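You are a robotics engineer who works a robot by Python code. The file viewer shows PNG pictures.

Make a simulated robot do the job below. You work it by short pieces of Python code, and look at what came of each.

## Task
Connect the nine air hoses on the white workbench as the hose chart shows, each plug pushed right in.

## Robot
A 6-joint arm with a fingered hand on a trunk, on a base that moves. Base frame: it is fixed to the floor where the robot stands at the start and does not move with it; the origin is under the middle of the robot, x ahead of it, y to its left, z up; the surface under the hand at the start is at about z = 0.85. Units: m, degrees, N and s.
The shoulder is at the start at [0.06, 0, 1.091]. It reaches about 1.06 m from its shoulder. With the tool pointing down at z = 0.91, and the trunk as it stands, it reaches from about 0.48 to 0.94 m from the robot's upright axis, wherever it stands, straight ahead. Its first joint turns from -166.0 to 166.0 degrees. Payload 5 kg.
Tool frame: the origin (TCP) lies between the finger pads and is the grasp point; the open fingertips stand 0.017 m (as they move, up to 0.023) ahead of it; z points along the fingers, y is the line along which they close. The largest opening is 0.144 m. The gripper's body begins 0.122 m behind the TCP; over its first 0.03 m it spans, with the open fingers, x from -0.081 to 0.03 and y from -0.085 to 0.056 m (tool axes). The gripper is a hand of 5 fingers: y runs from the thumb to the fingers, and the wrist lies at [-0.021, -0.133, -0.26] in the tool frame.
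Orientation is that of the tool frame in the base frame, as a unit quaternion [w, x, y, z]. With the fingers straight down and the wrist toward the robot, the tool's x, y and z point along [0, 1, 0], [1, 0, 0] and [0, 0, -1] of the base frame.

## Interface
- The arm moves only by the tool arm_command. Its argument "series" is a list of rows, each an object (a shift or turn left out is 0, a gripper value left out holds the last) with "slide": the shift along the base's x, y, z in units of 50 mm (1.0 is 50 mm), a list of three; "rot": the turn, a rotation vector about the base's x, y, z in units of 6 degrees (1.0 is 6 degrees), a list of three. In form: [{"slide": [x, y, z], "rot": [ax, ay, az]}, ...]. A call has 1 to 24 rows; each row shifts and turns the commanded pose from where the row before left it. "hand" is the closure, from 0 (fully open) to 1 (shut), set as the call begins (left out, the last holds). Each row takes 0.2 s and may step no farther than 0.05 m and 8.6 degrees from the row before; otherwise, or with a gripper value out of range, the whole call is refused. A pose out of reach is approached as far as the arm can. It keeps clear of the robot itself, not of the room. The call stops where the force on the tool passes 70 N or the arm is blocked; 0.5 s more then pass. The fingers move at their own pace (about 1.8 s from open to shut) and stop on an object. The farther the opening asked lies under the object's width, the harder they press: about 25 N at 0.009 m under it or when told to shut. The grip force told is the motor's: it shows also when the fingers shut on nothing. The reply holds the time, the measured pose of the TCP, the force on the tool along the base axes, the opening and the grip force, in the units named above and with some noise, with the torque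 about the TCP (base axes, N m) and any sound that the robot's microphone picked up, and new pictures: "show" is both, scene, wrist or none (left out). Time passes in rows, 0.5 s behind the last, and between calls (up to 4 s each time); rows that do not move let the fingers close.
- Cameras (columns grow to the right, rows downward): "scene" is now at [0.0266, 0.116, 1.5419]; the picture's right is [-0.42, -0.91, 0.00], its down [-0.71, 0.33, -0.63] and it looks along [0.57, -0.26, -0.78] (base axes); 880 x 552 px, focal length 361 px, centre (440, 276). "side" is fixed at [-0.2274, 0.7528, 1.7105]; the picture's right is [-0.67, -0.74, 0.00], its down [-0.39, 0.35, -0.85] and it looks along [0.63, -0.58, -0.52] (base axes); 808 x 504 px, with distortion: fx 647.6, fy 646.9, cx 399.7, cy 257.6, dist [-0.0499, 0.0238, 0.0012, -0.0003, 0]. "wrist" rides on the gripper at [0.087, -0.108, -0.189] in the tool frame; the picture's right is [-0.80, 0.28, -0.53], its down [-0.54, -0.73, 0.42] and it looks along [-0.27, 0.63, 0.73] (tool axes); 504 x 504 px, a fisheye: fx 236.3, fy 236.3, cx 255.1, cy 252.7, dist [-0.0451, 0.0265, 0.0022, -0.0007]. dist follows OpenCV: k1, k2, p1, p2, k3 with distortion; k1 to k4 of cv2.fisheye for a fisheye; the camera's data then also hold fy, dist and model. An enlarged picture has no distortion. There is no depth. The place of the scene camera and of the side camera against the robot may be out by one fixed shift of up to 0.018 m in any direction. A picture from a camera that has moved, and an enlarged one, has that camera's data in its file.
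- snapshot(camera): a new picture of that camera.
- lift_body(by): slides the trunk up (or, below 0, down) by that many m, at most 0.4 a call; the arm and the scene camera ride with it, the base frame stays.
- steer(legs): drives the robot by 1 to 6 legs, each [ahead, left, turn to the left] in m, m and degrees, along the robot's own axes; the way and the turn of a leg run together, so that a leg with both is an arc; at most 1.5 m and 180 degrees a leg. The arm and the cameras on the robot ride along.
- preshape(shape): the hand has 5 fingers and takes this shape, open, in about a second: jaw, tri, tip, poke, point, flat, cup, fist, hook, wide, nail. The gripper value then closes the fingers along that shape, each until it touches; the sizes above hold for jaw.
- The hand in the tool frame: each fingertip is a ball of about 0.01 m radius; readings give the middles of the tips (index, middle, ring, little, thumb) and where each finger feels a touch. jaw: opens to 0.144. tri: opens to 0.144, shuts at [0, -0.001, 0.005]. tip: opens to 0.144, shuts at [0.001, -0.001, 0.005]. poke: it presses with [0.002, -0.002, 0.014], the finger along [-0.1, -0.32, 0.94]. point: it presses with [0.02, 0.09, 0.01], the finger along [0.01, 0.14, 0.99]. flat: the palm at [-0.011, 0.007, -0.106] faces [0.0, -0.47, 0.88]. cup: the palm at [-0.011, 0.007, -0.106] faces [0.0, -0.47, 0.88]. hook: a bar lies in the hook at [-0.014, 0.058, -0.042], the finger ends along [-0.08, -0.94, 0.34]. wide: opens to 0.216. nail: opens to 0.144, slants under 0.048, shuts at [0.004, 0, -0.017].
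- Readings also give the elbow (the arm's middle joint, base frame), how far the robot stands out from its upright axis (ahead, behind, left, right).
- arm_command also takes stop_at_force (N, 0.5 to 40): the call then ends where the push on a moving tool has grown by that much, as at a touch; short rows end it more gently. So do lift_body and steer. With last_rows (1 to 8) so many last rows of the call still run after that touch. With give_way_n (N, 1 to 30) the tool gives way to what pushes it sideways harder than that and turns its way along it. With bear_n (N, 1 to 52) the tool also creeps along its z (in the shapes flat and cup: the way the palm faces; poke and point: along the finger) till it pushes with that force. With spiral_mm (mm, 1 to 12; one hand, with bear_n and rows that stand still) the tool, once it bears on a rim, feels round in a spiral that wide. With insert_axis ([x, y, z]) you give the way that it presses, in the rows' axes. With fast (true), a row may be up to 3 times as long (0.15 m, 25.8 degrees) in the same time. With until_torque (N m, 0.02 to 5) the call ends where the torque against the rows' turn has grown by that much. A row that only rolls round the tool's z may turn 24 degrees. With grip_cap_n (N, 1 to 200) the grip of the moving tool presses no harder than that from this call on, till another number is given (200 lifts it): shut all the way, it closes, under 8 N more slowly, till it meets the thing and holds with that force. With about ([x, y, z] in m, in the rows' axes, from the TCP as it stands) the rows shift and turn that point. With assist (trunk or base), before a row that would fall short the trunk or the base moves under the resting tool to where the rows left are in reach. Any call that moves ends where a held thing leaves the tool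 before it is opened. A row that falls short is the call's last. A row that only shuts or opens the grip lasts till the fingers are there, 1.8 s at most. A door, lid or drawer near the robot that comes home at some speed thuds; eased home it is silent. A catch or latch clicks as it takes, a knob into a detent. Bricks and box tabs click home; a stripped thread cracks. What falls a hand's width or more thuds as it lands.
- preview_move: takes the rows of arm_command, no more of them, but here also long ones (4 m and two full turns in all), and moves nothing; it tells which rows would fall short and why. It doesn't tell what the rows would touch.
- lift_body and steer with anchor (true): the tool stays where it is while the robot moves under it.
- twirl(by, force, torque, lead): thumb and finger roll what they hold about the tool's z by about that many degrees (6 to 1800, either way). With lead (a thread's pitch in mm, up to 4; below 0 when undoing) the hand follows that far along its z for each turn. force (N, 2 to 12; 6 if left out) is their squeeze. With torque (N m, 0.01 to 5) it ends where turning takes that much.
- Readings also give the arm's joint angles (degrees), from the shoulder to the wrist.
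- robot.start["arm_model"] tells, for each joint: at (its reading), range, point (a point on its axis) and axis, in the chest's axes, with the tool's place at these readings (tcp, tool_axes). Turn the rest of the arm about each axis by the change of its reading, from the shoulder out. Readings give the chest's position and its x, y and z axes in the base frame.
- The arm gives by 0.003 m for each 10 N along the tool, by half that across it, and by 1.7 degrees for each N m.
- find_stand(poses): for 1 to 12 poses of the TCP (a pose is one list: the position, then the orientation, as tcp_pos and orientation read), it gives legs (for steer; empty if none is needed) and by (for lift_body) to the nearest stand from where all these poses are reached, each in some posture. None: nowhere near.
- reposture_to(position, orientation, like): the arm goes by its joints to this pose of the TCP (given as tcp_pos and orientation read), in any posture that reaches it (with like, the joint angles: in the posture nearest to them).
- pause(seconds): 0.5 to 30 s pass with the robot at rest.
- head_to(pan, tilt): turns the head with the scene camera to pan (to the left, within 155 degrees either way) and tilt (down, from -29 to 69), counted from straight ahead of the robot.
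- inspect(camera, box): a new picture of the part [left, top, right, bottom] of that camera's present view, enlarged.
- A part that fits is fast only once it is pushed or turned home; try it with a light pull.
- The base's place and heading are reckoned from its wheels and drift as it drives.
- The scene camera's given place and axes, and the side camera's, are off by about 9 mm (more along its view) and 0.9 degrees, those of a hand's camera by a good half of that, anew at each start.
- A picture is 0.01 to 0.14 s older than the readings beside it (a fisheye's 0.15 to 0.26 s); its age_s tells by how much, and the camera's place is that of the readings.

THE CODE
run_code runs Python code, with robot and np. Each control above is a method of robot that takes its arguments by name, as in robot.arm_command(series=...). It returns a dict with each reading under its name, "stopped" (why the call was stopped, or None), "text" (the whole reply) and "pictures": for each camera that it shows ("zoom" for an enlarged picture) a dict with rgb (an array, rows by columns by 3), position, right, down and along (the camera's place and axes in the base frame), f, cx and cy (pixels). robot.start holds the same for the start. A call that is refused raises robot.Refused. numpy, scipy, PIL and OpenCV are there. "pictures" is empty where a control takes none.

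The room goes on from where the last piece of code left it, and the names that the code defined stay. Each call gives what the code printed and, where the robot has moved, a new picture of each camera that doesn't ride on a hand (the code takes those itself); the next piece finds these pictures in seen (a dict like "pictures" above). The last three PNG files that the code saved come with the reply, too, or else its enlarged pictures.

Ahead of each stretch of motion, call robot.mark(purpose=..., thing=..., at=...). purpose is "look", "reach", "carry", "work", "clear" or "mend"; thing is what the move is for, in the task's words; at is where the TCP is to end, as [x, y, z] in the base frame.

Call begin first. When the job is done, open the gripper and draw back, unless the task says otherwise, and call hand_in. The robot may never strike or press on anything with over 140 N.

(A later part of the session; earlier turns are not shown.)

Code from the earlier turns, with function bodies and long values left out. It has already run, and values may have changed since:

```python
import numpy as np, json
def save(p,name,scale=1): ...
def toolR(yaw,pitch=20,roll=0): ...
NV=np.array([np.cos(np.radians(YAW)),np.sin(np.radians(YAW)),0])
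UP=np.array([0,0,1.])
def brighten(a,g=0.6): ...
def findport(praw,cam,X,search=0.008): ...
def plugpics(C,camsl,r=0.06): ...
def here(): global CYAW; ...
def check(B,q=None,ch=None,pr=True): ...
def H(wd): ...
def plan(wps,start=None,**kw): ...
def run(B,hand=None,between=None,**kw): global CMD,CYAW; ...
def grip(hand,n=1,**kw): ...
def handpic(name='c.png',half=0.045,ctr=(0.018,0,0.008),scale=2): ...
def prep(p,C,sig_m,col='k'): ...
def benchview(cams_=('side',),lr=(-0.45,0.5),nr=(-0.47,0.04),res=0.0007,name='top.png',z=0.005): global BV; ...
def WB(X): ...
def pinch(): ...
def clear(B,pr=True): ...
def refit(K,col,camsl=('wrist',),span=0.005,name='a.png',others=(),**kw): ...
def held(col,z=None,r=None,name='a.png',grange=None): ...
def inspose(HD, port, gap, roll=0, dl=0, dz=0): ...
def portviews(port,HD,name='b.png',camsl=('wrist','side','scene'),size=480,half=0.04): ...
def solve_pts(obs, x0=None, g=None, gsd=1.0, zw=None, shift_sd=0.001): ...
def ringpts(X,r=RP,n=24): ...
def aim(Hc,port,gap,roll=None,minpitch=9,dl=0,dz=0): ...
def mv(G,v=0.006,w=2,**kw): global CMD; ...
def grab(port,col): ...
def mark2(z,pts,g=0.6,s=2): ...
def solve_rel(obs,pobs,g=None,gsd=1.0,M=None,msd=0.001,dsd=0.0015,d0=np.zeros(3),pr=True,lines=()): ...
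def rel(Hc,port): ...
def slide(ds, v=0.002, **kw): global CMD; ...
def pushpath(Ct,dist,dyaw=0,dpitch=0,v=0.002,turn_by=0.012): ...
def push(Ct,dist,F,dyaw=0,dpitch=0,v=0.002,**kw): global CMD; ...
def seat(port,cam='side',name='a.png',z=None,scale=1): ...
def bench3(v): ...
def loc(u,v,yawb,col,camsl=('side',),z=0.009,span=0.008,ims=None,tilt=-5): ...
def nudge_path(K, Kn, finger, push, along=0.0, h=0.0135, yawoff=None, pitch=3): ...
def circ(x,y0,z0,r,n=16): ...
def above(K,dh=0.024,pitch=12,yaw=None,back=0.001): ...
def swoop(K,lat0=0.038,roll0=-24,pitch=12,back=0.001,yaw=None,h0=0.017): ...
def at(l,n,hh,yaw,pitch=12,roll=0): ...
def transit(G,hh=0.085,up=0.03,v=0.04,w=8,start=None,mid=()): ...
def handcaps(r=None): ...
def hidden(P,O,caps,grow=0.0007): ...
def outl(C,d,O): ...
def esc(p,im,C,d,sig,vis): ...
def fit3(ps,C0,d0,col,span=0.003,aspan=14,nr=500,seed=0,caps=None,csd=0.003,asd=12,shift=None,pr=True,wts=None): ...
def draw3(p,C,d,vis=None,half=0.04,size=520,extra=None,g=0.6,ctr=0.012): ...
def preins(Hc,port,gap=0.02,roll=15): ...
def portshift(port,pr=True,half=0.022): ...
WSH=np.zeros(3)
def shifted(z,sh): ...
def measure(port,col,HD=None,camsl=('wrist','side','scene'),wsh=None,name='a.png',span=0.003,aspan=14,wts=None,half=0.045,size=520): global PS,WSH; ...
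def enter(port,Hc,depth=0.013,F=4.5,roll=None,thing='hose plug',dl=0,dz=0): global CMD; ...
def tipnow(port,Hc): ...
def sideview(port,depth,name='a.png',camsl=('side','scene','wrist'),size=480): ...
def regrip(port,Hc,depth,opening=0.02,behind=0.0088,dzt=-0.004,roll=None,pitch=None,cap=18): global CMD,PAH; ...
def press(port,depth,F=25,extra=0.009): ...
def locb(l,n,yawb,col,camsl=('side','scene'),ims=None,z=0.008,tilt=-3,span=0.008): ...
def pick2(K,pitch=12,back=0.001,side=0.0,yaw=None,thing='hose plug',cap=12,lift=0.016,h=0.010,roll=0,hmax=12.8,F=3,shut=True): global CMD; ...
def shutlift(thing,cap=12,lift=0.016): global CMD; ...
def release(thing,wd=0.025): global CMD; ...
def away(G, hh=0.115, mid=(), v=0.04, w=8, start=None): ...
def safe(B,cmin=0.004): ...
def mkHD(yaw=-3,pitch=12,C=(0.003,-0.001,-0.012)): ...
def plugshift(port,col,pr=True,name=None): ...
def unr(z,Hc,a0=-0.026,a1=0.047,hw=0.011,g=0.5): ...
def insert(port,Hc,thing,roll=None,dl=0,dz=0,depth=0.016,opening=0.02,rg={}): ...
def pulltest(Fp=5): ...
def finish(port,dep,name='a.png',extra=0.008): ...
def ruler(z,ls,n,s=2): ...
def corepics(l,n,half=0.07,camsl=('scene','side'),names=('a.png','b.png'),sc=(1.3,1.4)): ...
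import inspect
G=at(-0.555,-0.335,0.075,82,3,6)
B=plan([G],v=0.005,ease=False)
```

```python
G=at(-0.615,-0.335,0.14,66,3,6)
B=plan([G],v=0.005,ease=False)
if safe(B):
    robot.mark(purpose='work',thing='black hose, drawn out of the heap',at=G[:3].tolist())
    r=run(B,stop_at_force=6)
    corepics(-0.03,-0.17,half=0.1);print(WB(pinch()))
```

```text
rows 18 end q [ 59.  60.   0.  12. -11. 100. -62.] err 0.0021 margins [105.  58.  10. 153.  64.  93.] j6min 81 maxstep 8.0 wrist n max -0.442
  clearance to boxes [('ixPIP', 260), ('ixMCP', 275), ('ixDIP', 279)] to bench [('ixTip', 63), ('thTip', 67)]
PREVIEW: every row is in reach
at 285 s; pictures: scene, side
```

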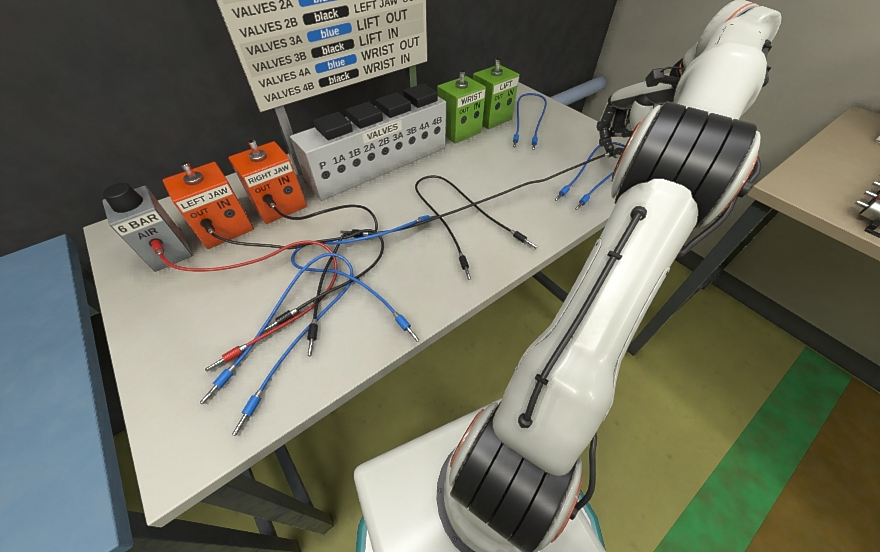

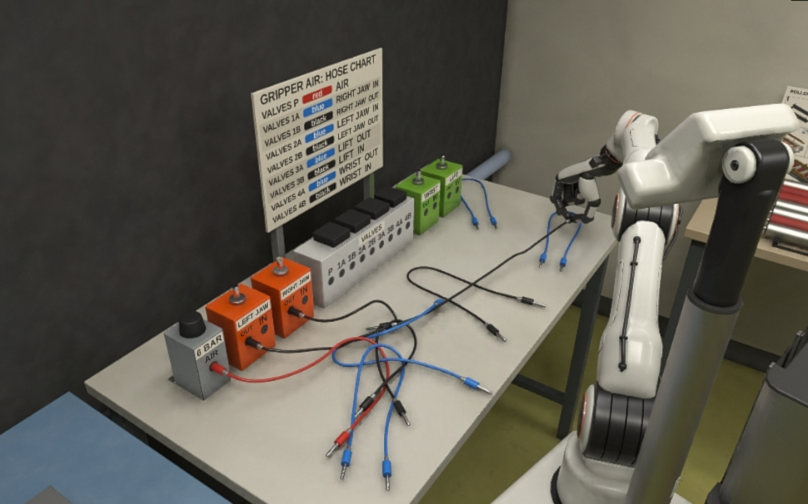

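```python
for G in [at(-0.63,-0.335,0.13,80,-15,0),at(-0.65,-0.33,0.14,78,-22,-5),at(-0.66,-0.30,0.20,78,-32,-10),at(-0.65,-0.28,0.28,78,-42,-12)]:
    B=plan([G],v=0.01,ease=False);check(B);print(toolR(*G[3:])[:,0].round(2),toolR(*G[3:])[:,2].round(2))
```

```text
rows 10 end q [ 58.  41.   0.  49.   4.  66. -77.] err 0.0000 margins [106.  76.  47. 160.  83.  93.] j6min 66 maxstep 2.0 wrist n max -0.441
[ 0.17  0.95 -0.26] [-0.04 -0.25 -0.97]
rows 13 end q [ 57.  37.   0.  57.   9.  51. -75.] err 0.0000 margins [106.  76.  51. 155.  83.  93.] j6min 51 maxstep 3.0 wrist n max -0.438
[ 0.22  0.9  -0.37] [ 0.   -0.38 -0.92]
rows 18 end q [ 53.  33.   0.  59.   5.  39. -68.] err 0.0000 margins [106.  76.  51. 157.  83.  93.] j6min 39 maxstep 2.0 wrist n max -0.406
[ 0.27  0.81 -0.52] [ 0.03 -0.55 -0.84]
rows 25 end q [ 49.  29.   0.  58.  -9.  35. -56.] err 0.0000 margins [106.  76.  51. 155.  83.  93.] j6min 35 maxstep 2.0 wrist n max -0.372
[ 0.29  0.7  -0.65] [ 0.01 -0.69 -0.73]
at 285 s; pictures: none, as the robot has not moved
```

```python
G=at(-0.65,-0.32,0.13,78,-20,-4)
B=plan([G],v=0.005,w=2,ease=False)
if safe(B):
    robot.mark(purpose='work',thing='black hose, drawn out of the heap',at=G[:3].tolist())
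    r=run(B,stop_at_force=6)
    corepics(-0.05,-0.17,half=0.1);print(WB(pinch()))
```

```text
rows 24 end q [ 56.  40.   0.  53.   7.  54. -74.] err 0.0000 margins [106.  76.  50. 157.  83.  93.] j6min 54 maxstep 1.0 wrist n max -0.429
  clearance to boxes [('ixPIP', 257), ('ixMCP', 274), ('ixDIP', 275)] to bench [('ixTip', 63), ('thTip', 67)]
PREVIEW: every row is in reach
t 290.3 p [0.5627, -0.6545, 0.9661] F [0.5, -0.4, 0.2] T [0.0, 0.03, 0.01] w 0.0061 g 18.2 q [56.5, 39.1, 0.0, 54.2, 7.8, 53.1, -74.3] stop None {'touch': [[0.0033, 0.0063, -0.0121], None, None, None, [0.0023, -0.0073, -0.0122]]}
  >> ['touch: [[0.0033, 0.0063, -0.0121], -, -, -, [0.0023, -0.0073, -0.0122]]']
  err mm [ 0.3  1.1 -0.4] deg [ 0.15 -0.12 -0.34]
[-0.6489 -0.3196  0.1295]
at 290 s; pictures: scene, side, a.png, b.png
```

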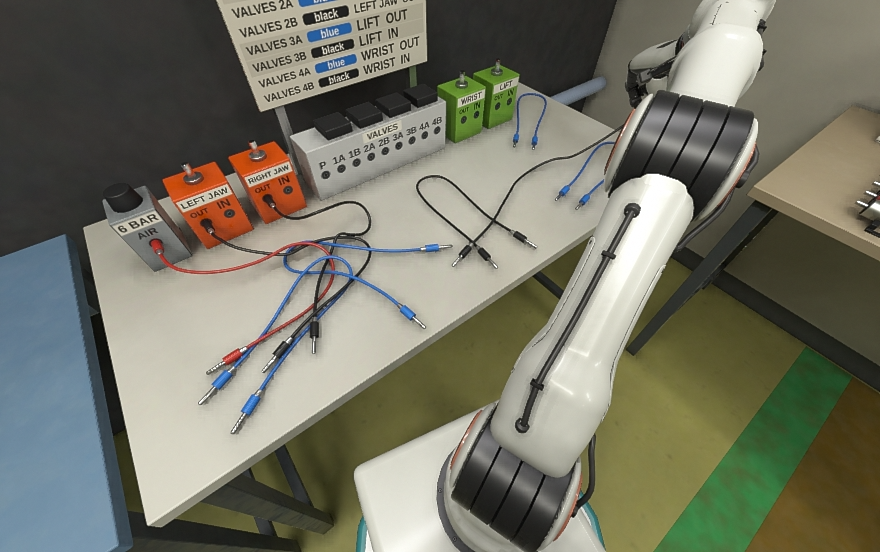

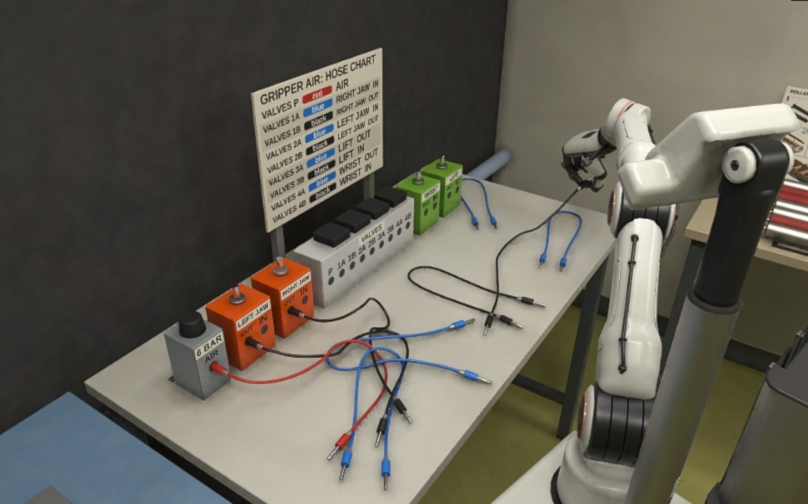

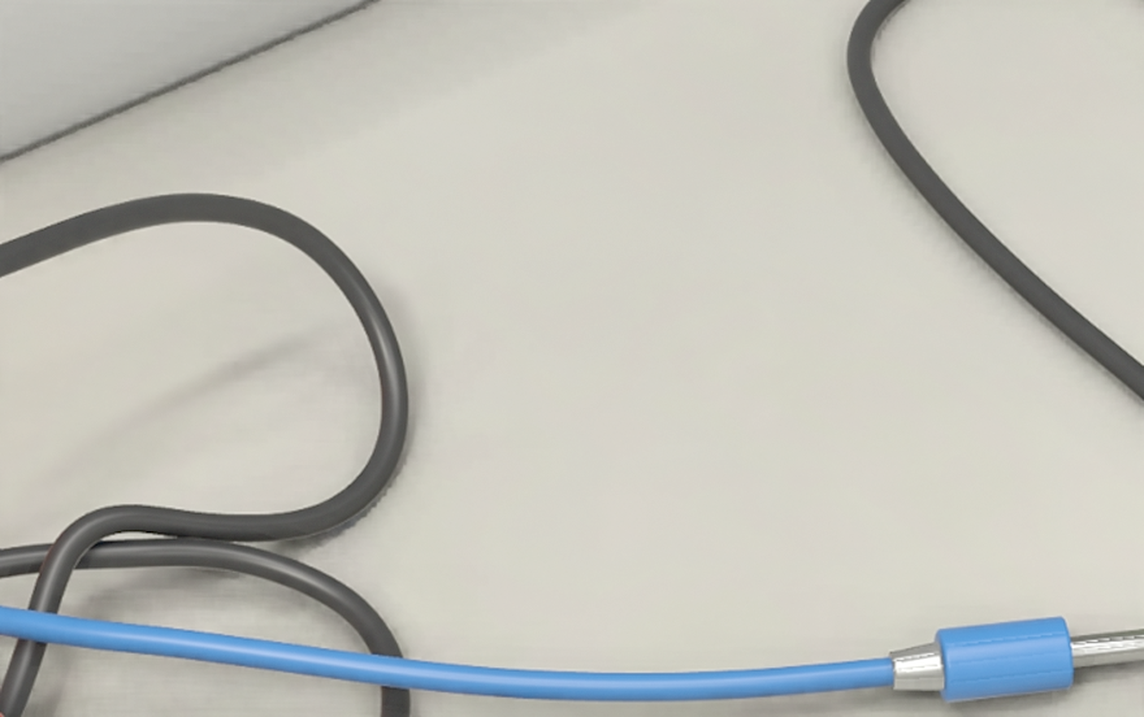

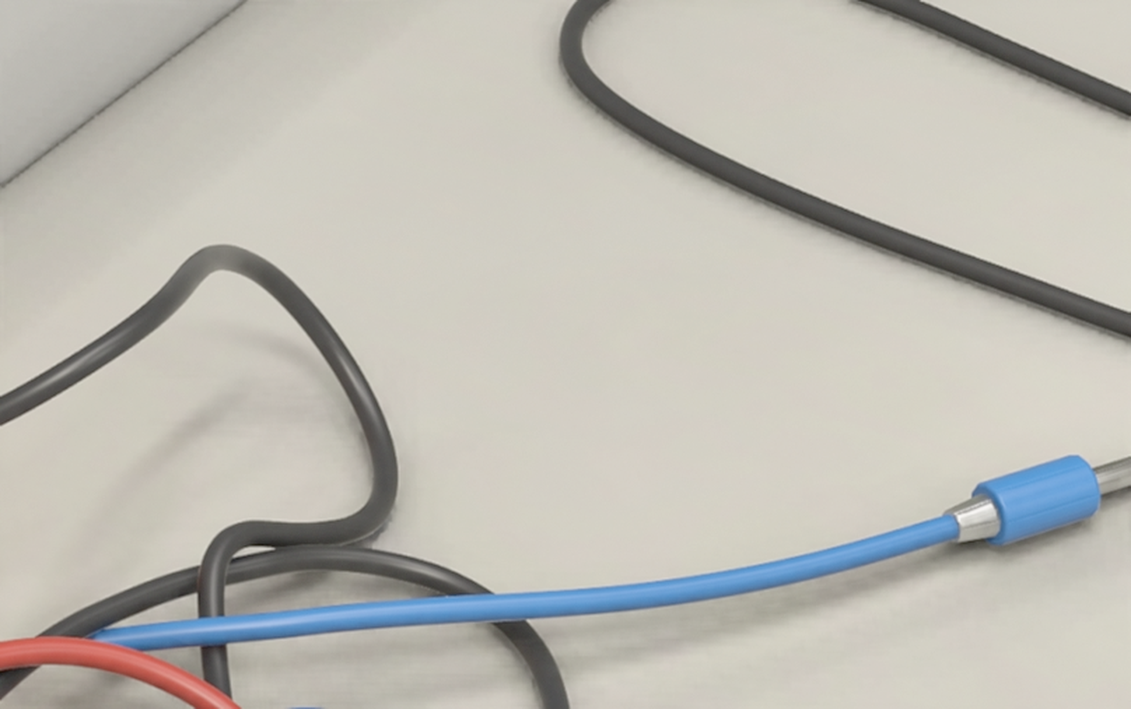

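```python
o=benchview(('side','scene'),(-0.76,0.44),(-0.46,0.03),0.0008)
```

```text
at 290 s; pictures: top0.png, top1.png
```

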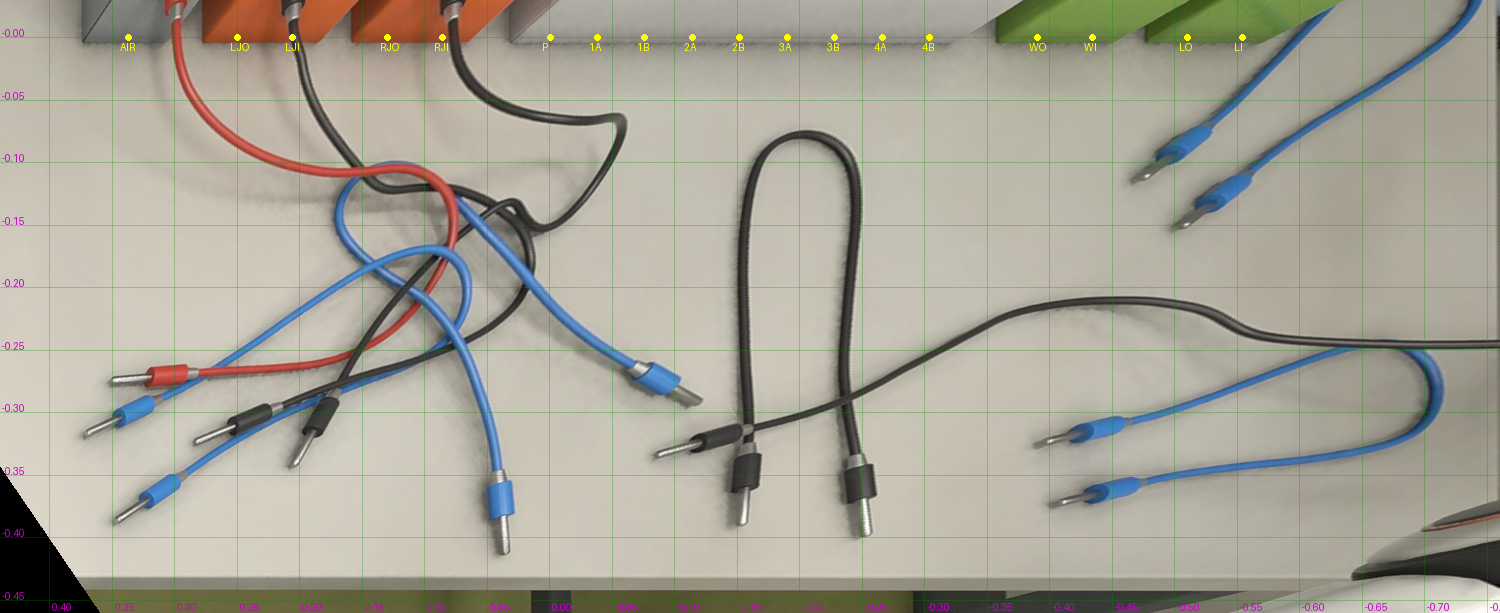

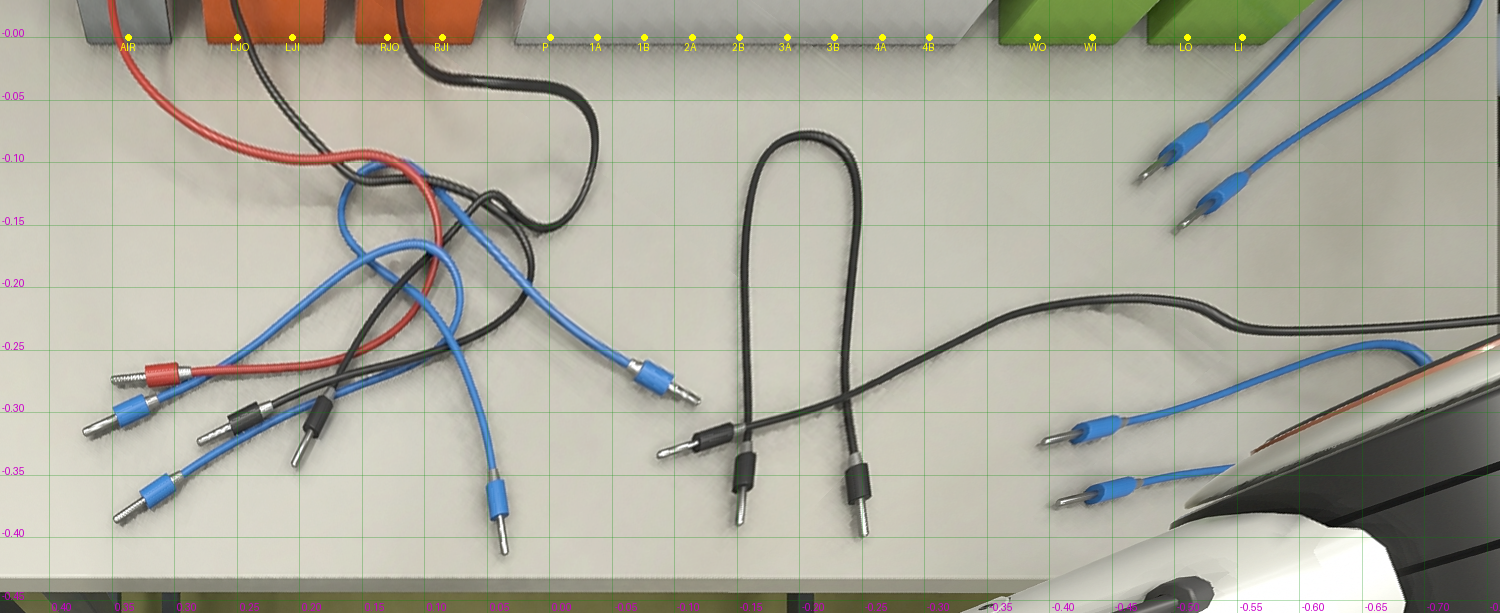

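```python
corepics(0.10,-0.19,half=0.1)
for G in [at(-0.63,-0.2,0.018,90,-25,0),at(-0.63,-0.2,0.018,82,-28,-4),at(-0.61,-0.205,0.018,85,-25,-3)]:
    B=plan([G],v=0.02);check(B);clear(B)
```

```text
rows 10 end q [ 47.  50.   0.  50.   8.  45. -78.] err 0.0000 margins [108.  68.  48. 156. 110.  94.] j6min 45 maxstep 2.0 wrist n max -0.310
  clearance to boxes [('ixPIP', 130), ('ixMCP', 138), ('mid', 152)] to bench [('thTip', 8), ('ixTip', 8)]
rows 10 end q [ 45.  45.   0.  61.   5.  30. -63.] err 0.0000 margins [108.  73.  51. 156. 110.  98.] j6min 30 maxstep 3.0 wrist n max -0.304
  clearance to boxes [('ixPIP', 134), ('ixMCP', 137), ('ixDIP', 156)] to bench [('thIP', 6), ('thTip', 7)]
rows 10 end q [ 46.  43.   0.  63.  11.  34. -71.] err 0.0000 margins [108.  75.  51. 153. 110.  98.] j6min 34 maxstep 2.0 wrist n max -0.317
  clearance to boxes [('ixPIP', 133), ('ixMCP', 143), ('ixDIP', 154)] to bench [('thTip', 7), ('thIP', 7)]
at 290 s; pictures: a.png, b.png
```

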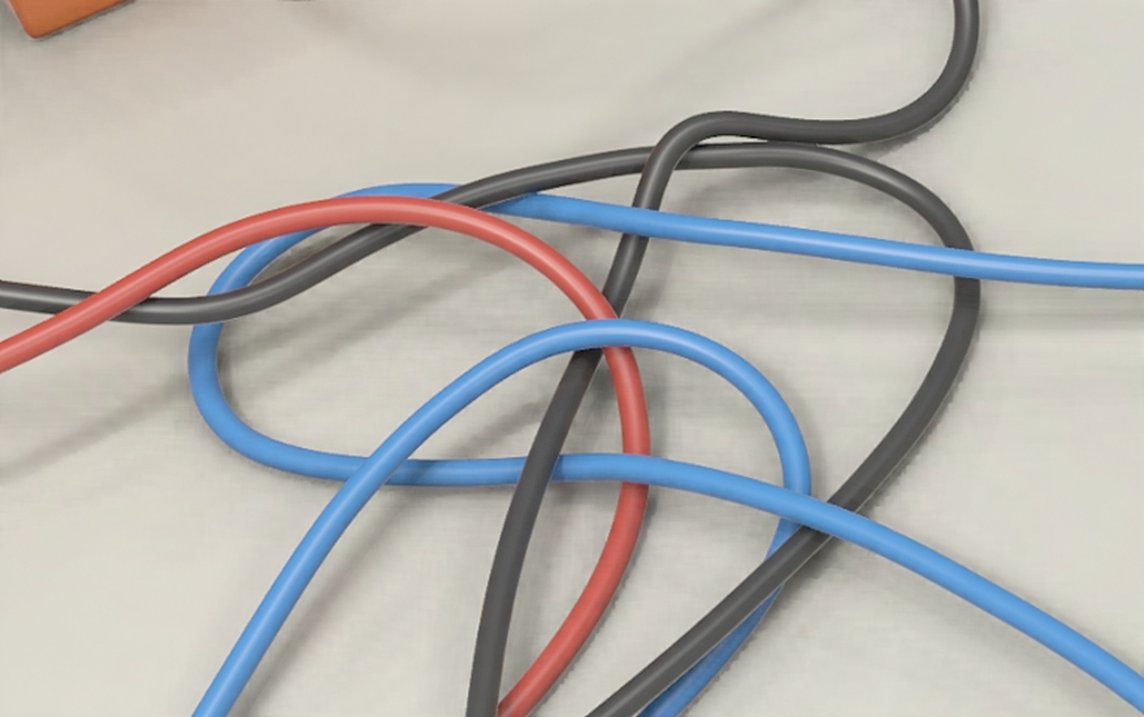

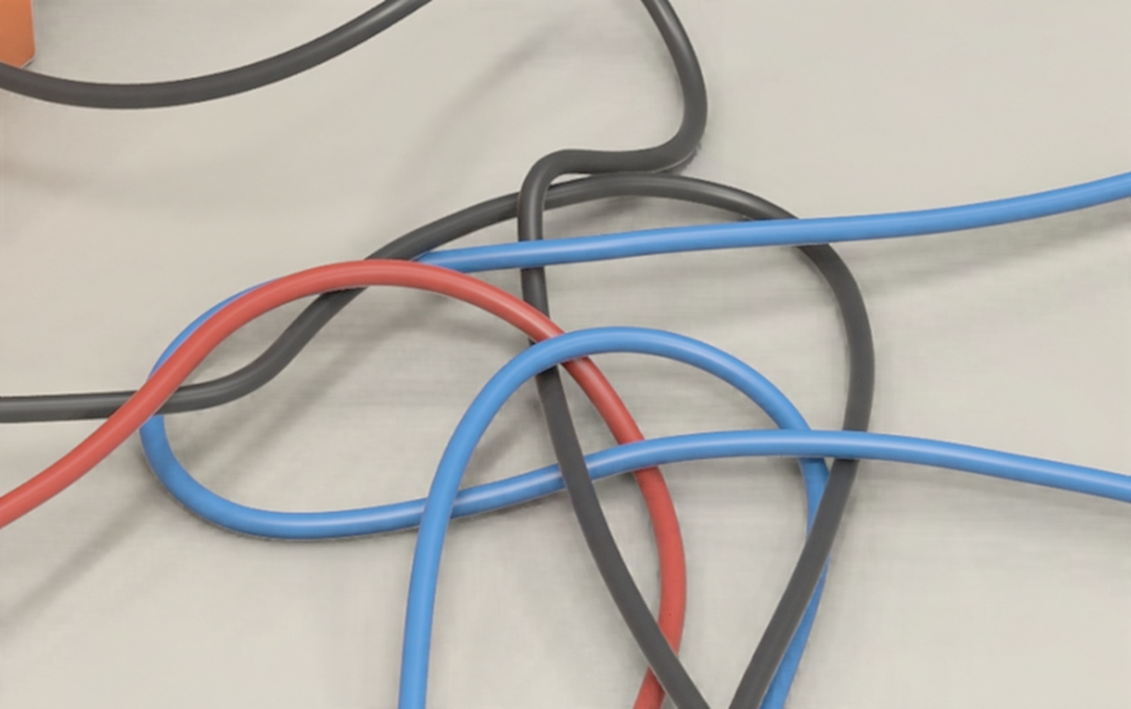

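```python
ims=[];Kb2b=locb(-0.083,-0.273,-118,'blue',ims=ims,z=0.011,tilt=-8);save(np.hstack(ims),'a.png')
G=at(-0.625,-0.205,0.019,88,-24,0)
m=here();mid=m+(G-m)*0.7;mid[2]=G[2]+0.045
B=plan([mid,G+[0,0,0.01,0,0,0],G],v=0.016,w=4)
ok=safe(B)
Ga=above(Kb2b,dh=0.03);print(Ga)
B2=transit(Ga,hh=0.10,start=G);ok2,Q=check(B);check(B2,q=Q[-1])
```

```text
loc [ 0.4767 -0.0823  0.8585] yaw -102.0 tilt -4.1 score 0.42 bench [-0.0812 -0.2748  0.0078]
rows 12 end q [ 47.  49.   0.  52.   7.  44. -75.] err 0.0000 margins [108.  69.  49. 157. 110.  97.] j6min 44 maxstep 2.0 wrist n max -0.312
  clearance to boxes [('ixPIP', 134), ('ixMCP', 142), ('ixDIP', 156)] to bench [('thTip', 9), ('ixTip', 9)]
PREVIEW: every row is in reach
[   0.4759   -0.0811    0.8739 -101.9584   12.        0.    ]
rows 12 end q [ 47.  49.   0.  52.   7.  44. -75.] err 0.0000 margins [108.  69.  49. 157. 110.  97.] j6min 44 maxstep 2.0 wrist n max -0.312
rows 28 end q [  4.  23.   0.  91. -53. 132. 145.] err 0.0000 margins [117.  69.  46.  90.  16.  27.] j6min 44 maxstep 14.0 wrist n max -0.123
at 290 s; pictures: scene, side, a.png
```

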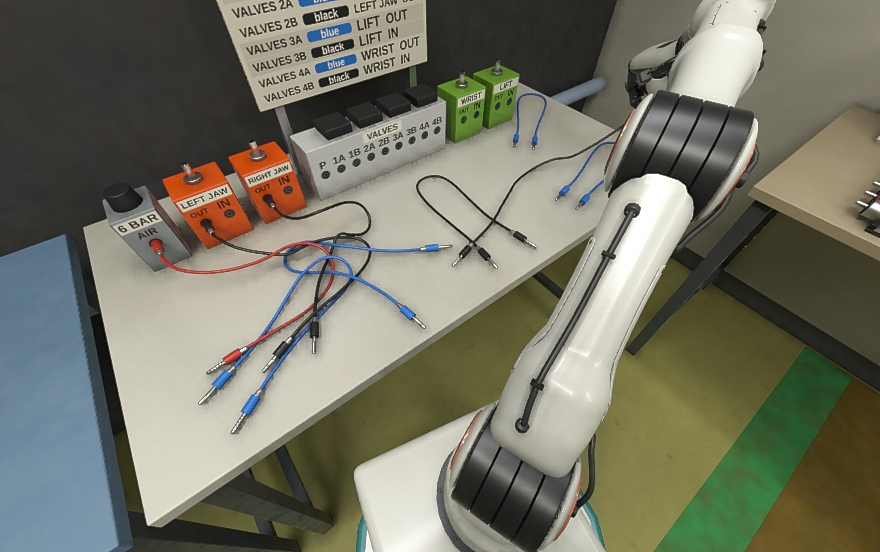

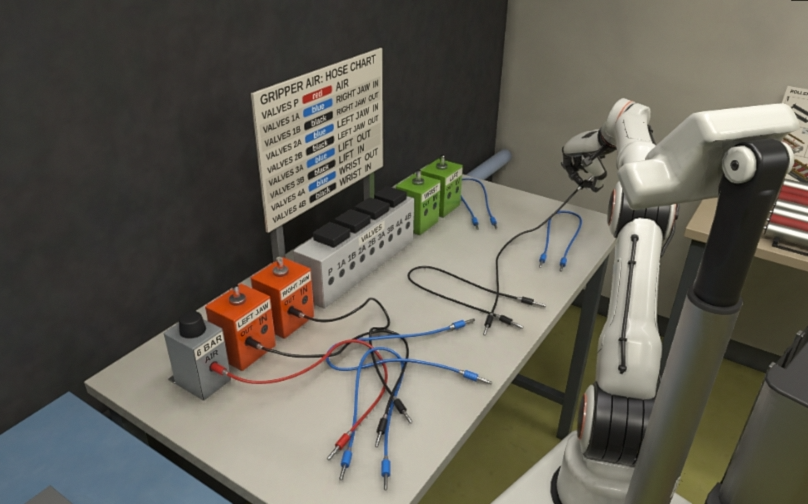

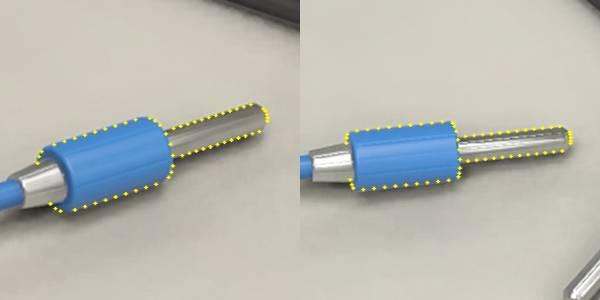

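```python
robot.mark(purpose='carry',thing='black hose, laid aside for the LIFT line',at=G[:3].tolist())
r=run(B)
z=plugpics(pinch(),['side'],0.08)[0];save(brighten(z['rgb'],0.8),'a.png')
handpic('b.png',half=0.06,ctr=(0,0,-0.012),scale=1)
```

```text
t 293.2 p [0.6689, -0.6075, 0.8569] F [-0.4, -0.7, 1.2] T [0.05, 0.02, 0.05] w 0.0061 g 17.5 q [47.1, 48.8, 0.0, 52.7, 7.3, 44.1, -75.2] stop None {'touch': [[0.0024, 0.0059, -0.011], None, None, None, [0.0014, -0.0062, -0.0122]]}
  >> ['touch: [[0.0024, 0.0059, -0.011], -, -, -, [0.0014, -0.0062, -0.0122]]']
  err mm [-0.4 -1.7  0.8] deg [-0.05 -0.   -0.1 ]
at 293 s; pictures: scene, side, a.png, b.png
```

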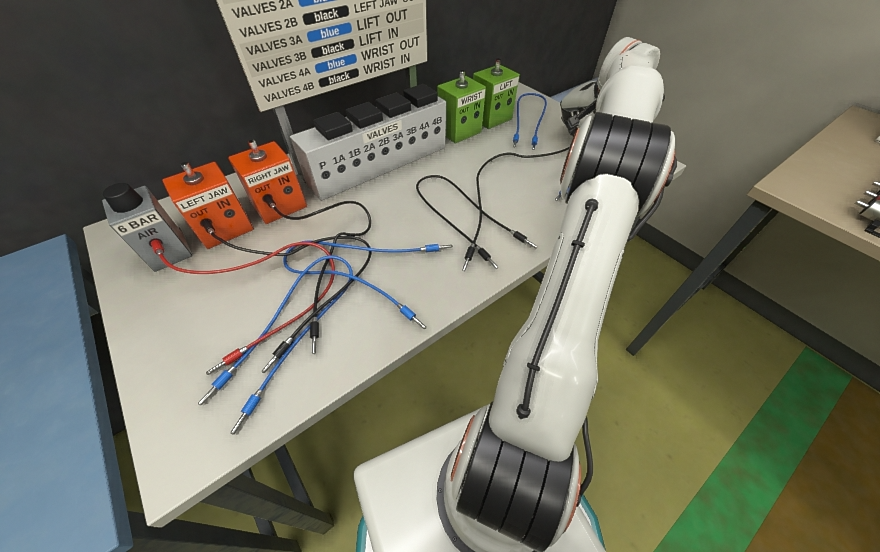

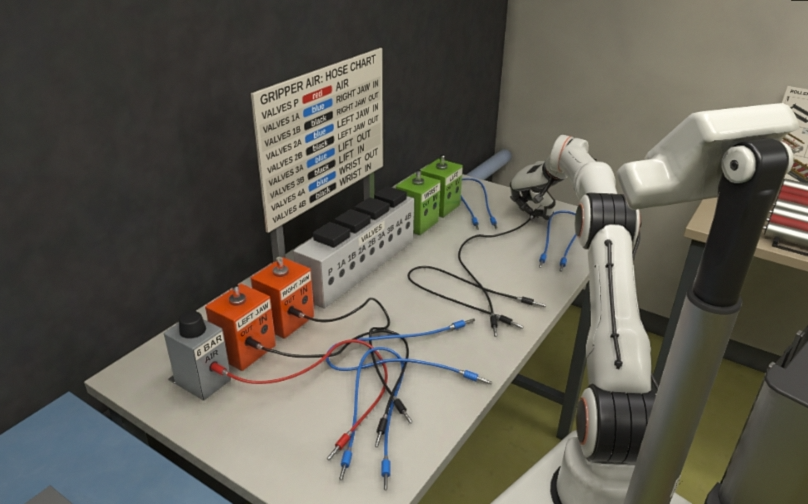

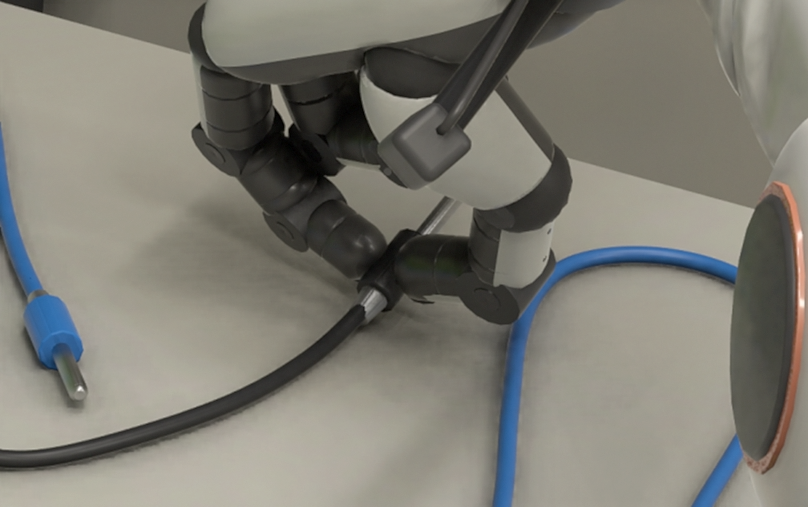

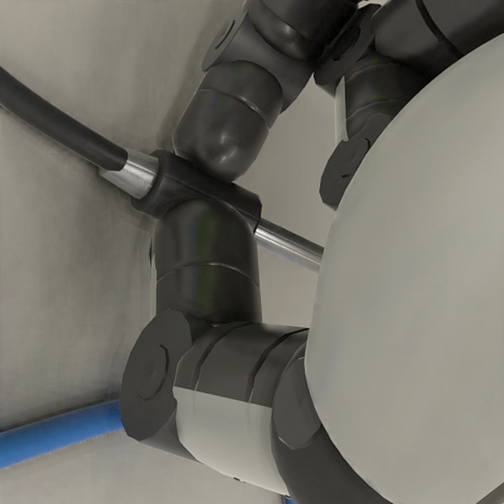

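```python
m=here()
B=transit(Ga,hh=0.10,start=m)
if safe(B):
    robot.mark(purpose='clear',thing='black hose',at=(m[:3]+[0,0,0.03]).tolist())
    grip(H(0.025),n=1,grip_cap_n=200);CMD=None
    B=transit(Ga,hh=0.10)
    robot.mark(purpose='reach',thing='blue hose plug for VALVES 1A',at=Ga[:3].tolist())
    r=run(B)
    Kb2b=refit(Kb2b,'blue')
```

```text
rows 28 end q [  3.  22.   0.  92. -53. 132. 145.] err 0.0000 margins [117.  69.  46.  90.  16.  27.] j6min 44 maxstep 14.0 wrist n max -0.123
  clearance to boxes [('wrist', 128), ('ixPIP', 135), ('ixMCP', 143)] to bench [('thTip', 10), ('ixTip', 10)]
PREVIEW: every row is in reach
t 295.1 p [0.6693, -0.6074, 0.8556] F [0.4, -0.2, 0.4] T [0.04, -0.01, -0.04] w 0.0254 g 0.0 q [47.2, 48.8, 0.0, 52.8, 7.5, 43.9, -75.3] stop None {}
  tips [0.0035, 0.0235, -0.0151] [0.0032, -0.0235, -0.018] []
t 298.9 p [0.5733, -0.3498, 0.9516] F [-0.5, 0.5, -0.1] T [0.0, 0.01, 0.02] w 0.0254 g 0.0 q [22.1, 21.5, 0.0, 80.3, -65.2, 90.2, 53.4] stop None {}
t 302.8 p [0.4752, -0.0835, 0.8737] F [-0.2, -0.2, 0.4] T [-0.02, 0.02, 0.02] w 0.0254 g 0.0 q [3.8, 22.3, 0.0, 91.5, -53.1, 131.9, 144.0] stop None {}
  err mm [-0.7 -2.4 -0.2] deg [ 0.28 -0.08 -0.09]
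refit [ 0.4783 -0.0835  0.8585] -98.5 -3.1 score 0.26 moved mm [ 1.7 -1.2  0. ] bench [-0.0827 -0.2734  0.0078]
at 303 s; pictures: scene, side, a.png
```

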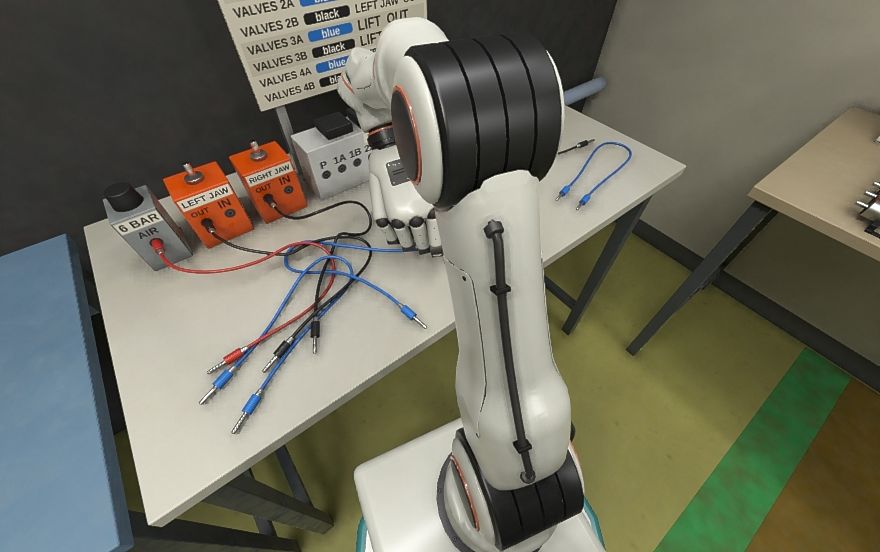

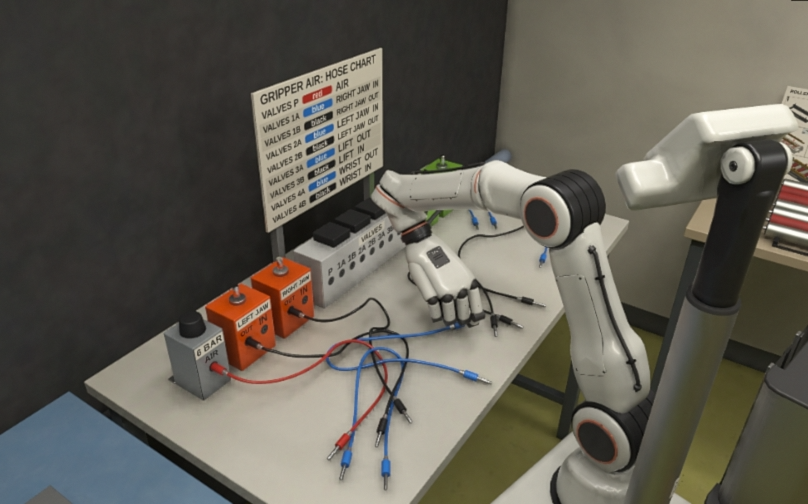

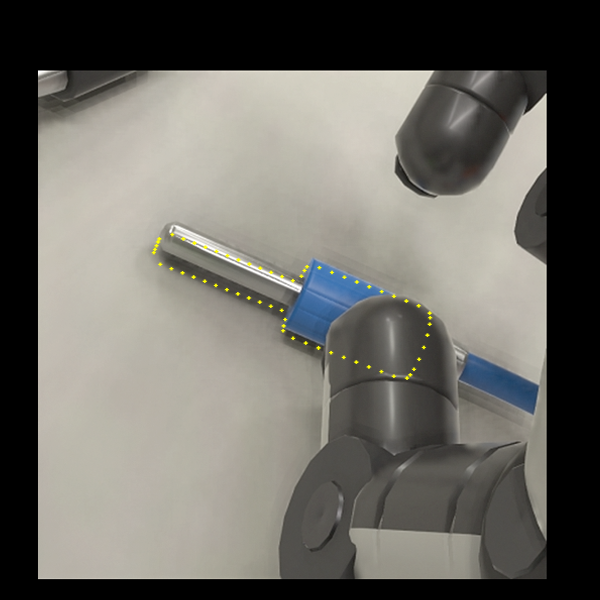

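```python
Kb2b=(np.array([0.4776,-0.0832,0.8585]),-101.5,-4)
ok=pick2(Kb2b,back=0.0015,thing='blue hose plug for VALVES 1A')
handpic('b.png',half=0.04,ctr=(0.012,-0.005,-0.012),scale=1)
```

```text
t 305.2 p [0.4781, -0.0823, 0.8446] F [0.2, -0.8, 0.8] T [-0.01, -0.03, 0.02] w 0.0255 g 0.1 q [3.6, 24.2, 0.0, 93.3, -49.0, 125.8, 148.4] stop stopped in row 9: the force on the tool changed by as much as was asked; the commanded pose now lies on the row's line, as far along as the tool got {'touch': [None, None, None, None, [-0.0015, -0.0155, -0.0058]]}
  >> ['touch: [-, -, -, -, [-0.0015, -0.0155, -0.0058]]']
  tip heights [9.9, 12.1] pinch off [ 1.2 -0.8]
t 307.1 p [0.4763, -0.0808, 0.8433] F [0.1, -0.3, 2.8] T [0.0, 0.02, -0.03] w 0.0107 g 5.4 q [3.6, 24.3, 0.0, 93.3, -48.8, 125.7, 148.6] stop None {'touch': [[0.0035, 0.0067, -0.0143], None, None, None, [0.0015, -0.0095, -0.0143]]}
  tips [0.0053, 0.0136, -0.0159] [0.0029, -0.0173, -0.0185] ['touch: [[0.0035, 0.0067, -0.0143], -, -, -, [0.0015, -0.0095, -0.0143]]']
t 308.0 p [0.4775, -0.0805, 0.86] F [-0.8, 0.0, 0.2] T [-0.01, 0.0, 0.02] w 0.0084 g 6.0 q [3.6, 23.4, 0.0, 92.3, -50.8, 128.8, 146.5] stop None {'touch': [[0.0052, 0.0058, -0.0153], None, None, None, [0.0028, -0.0083, -0.0151]]}
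  >> ['touch: [[0.0052, 0.0058, -0.0153], -, -, -, [0.0028, -0.0083, -0.0151]]']
  err mm [1.2 0.3 0.7] deg [0. 0. 0.]
at 308 s; pictures: scene, side, a.png, b.png
```

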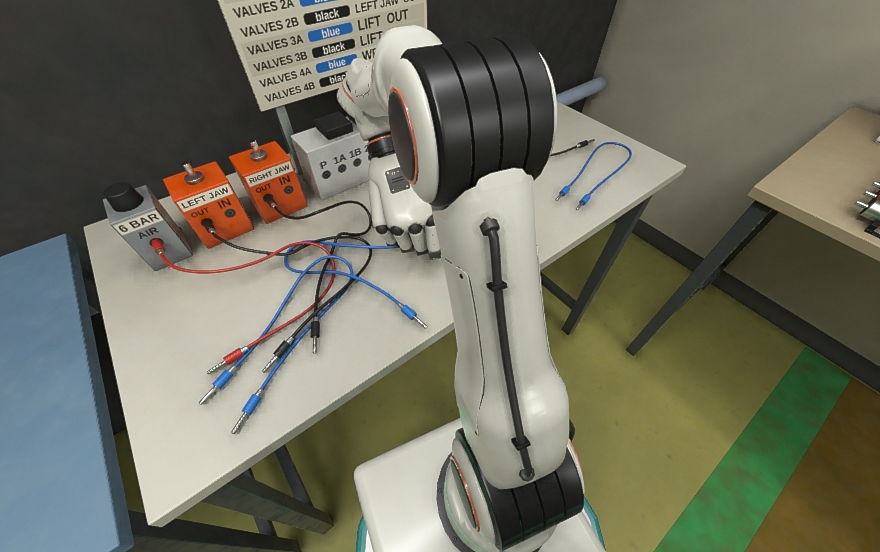

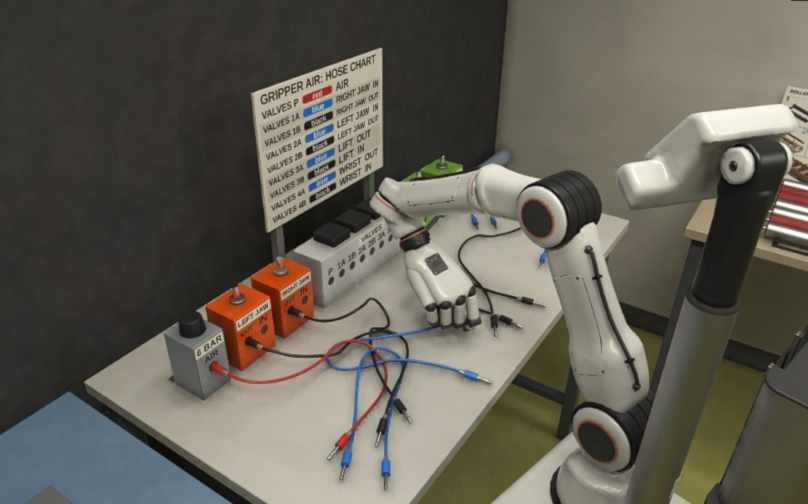

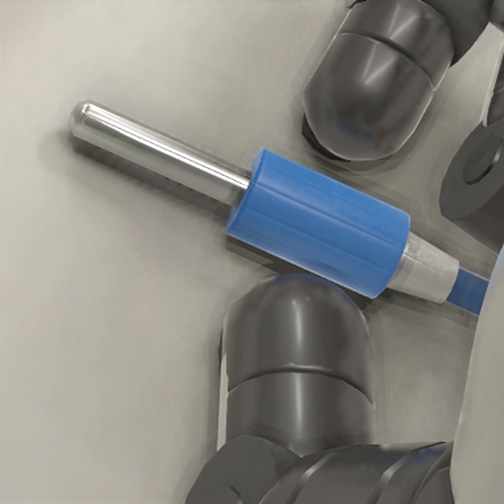

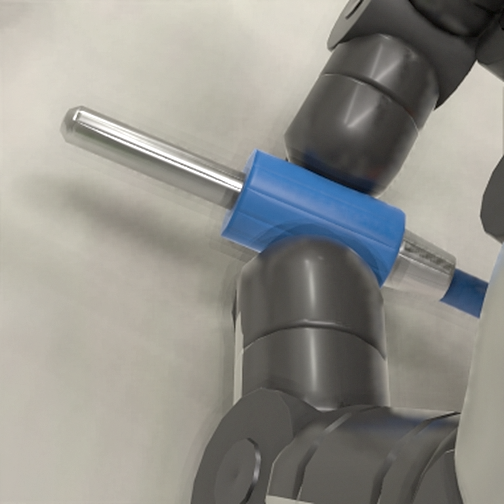

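```python
HD=mkHD(-3,10)
G=preins(HD,'1A',gap=0.024,roll=12);print(G)
W=[at(-0.092,-0.245,0.05,-80,12,2),at(-0.085,-0.17,0.08,-35,12,7),G+np.r_[-0.025*NV+0.012*UP,-8,0,0],G]
B=plan(W,v=0.022,w=6)
if safe(B):
    robot.mark(purpose='carry',thing='blue hose plug to VALVES 1A',at=G[:3].tolist())
    r=run(B,grip_cap_n=14)
    Hc=measure('1A','blue',HD,camsl=('wrist','side','scene'))
```

```text
[ 0.6686  0.0088  0.8965 10.113   9.3626 11.9833]
rows 20 end q [ -8.  16.   0.  93. -49.  76.  82.] err 0.0000 margins [155.  95.  50. 101.  35.  26.] j6min 76 maxstep 4.0 wrist n max -0.117
  clearance to boxes [('thenar', 51), ('thIP', 54), ('thTip', 55)] to bench [('thIP', 15), ('thTip', 16)]
PREVIEW: every row is in reach
t 312.5 p [0.6693, 0.0085, 0.8939] F [-0.1, -0.1, 0.5] T [0.03, -0.02, 0.02] w 0.0088 g 6.4 q [-8.1, 16.5, 0.0, 93.1, -49.3, 75.8, 81.7] stop None {'touch': [[0.0039, 0.0063, -0.0169], None, None, None, [0.0034, -0.0083, -0.0153]]}
  >> ['touch: [[0.0039, 0.0063, -0.0169], -, -, -, [0.0034, -0.0083, -0.0153]]']
  err mm [ 0.7 -0.3 -2.6] deg [-0.16 -0.24 -0.3 ]
portshift n 1.1 s -3.8 score 0.27 graze 0.1
  port not found in wrist, keeping old shift
   side port off l 0.0 z -0.0 (0.99)
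fit3 C [ 0.0063 -0.0004 -0.0131] yaw 0.0 pitch 10.6 scores [0.59, 0.13, 0.4] alt [(0.02, [-0.1, -0.7, -2.2]), (0.036, [-0.3, -1.3, -3.7]), (0.049, [-0.7, -1.7, -4.4])]
  tip n,l,z [-20.4  -3.6  -2.1] axis yaw -3.0 tilt -1.4
at 313 s; pictures: scene, side, a.png
```

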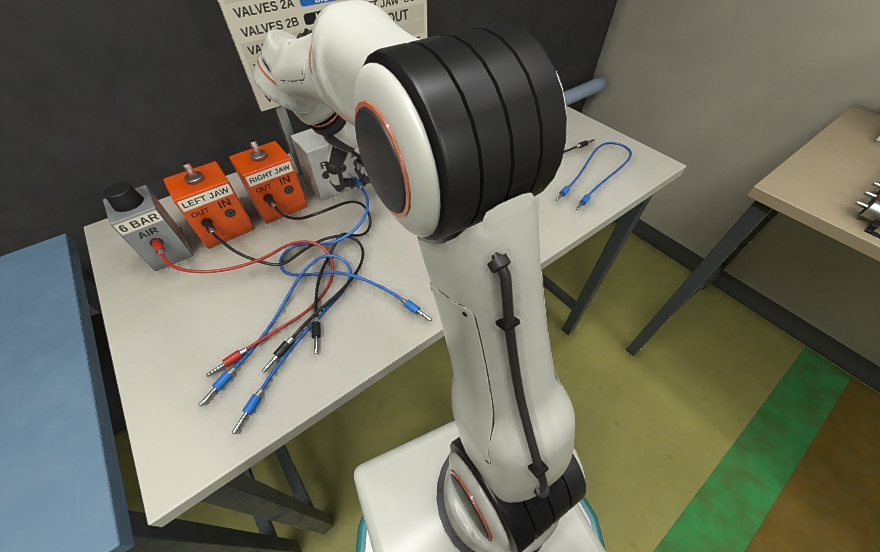

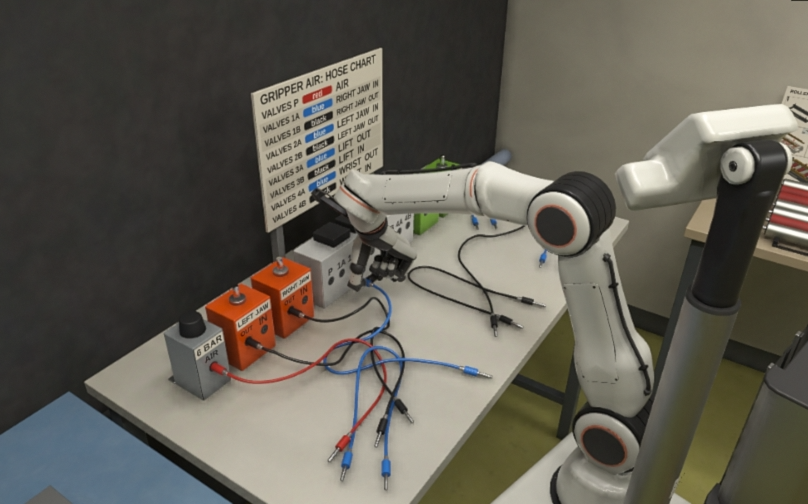

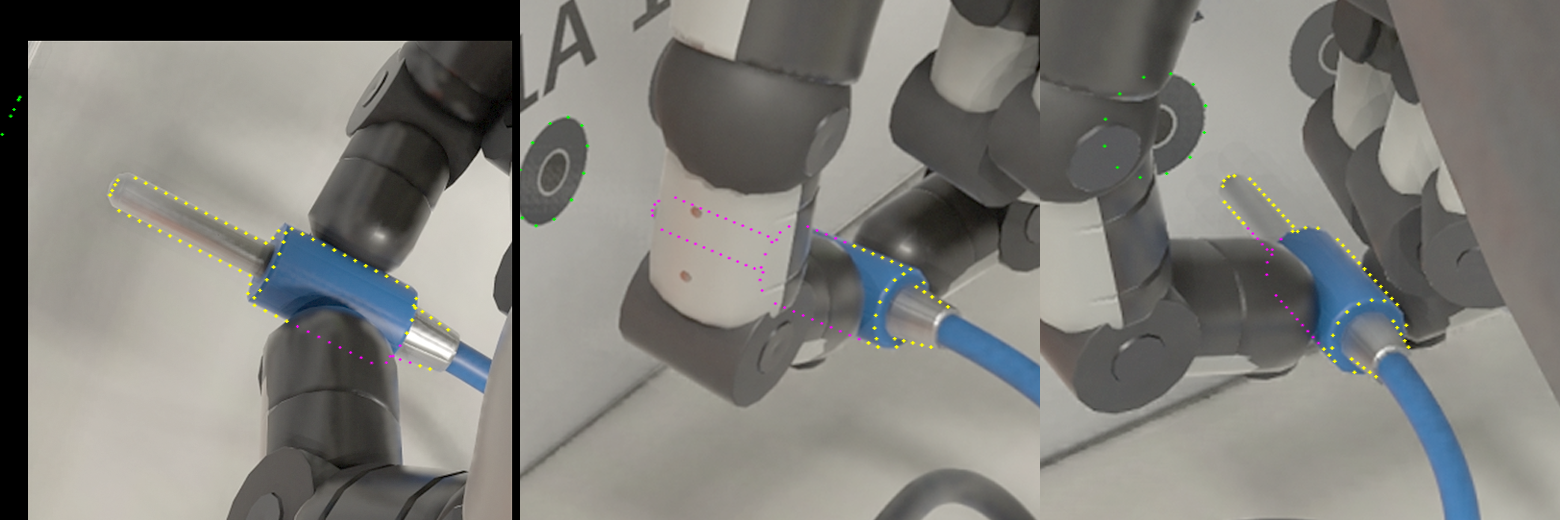

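```python
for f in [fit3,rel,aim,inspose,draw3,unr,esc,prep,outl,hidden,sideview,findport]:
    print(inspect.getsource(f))
print(WSH)
```

```text
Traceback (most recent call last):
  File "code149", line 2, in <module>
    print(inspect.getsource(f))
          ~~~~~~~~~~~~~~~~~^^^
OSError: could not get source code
at 313 s; pictures: none, as the robot has not moved
```

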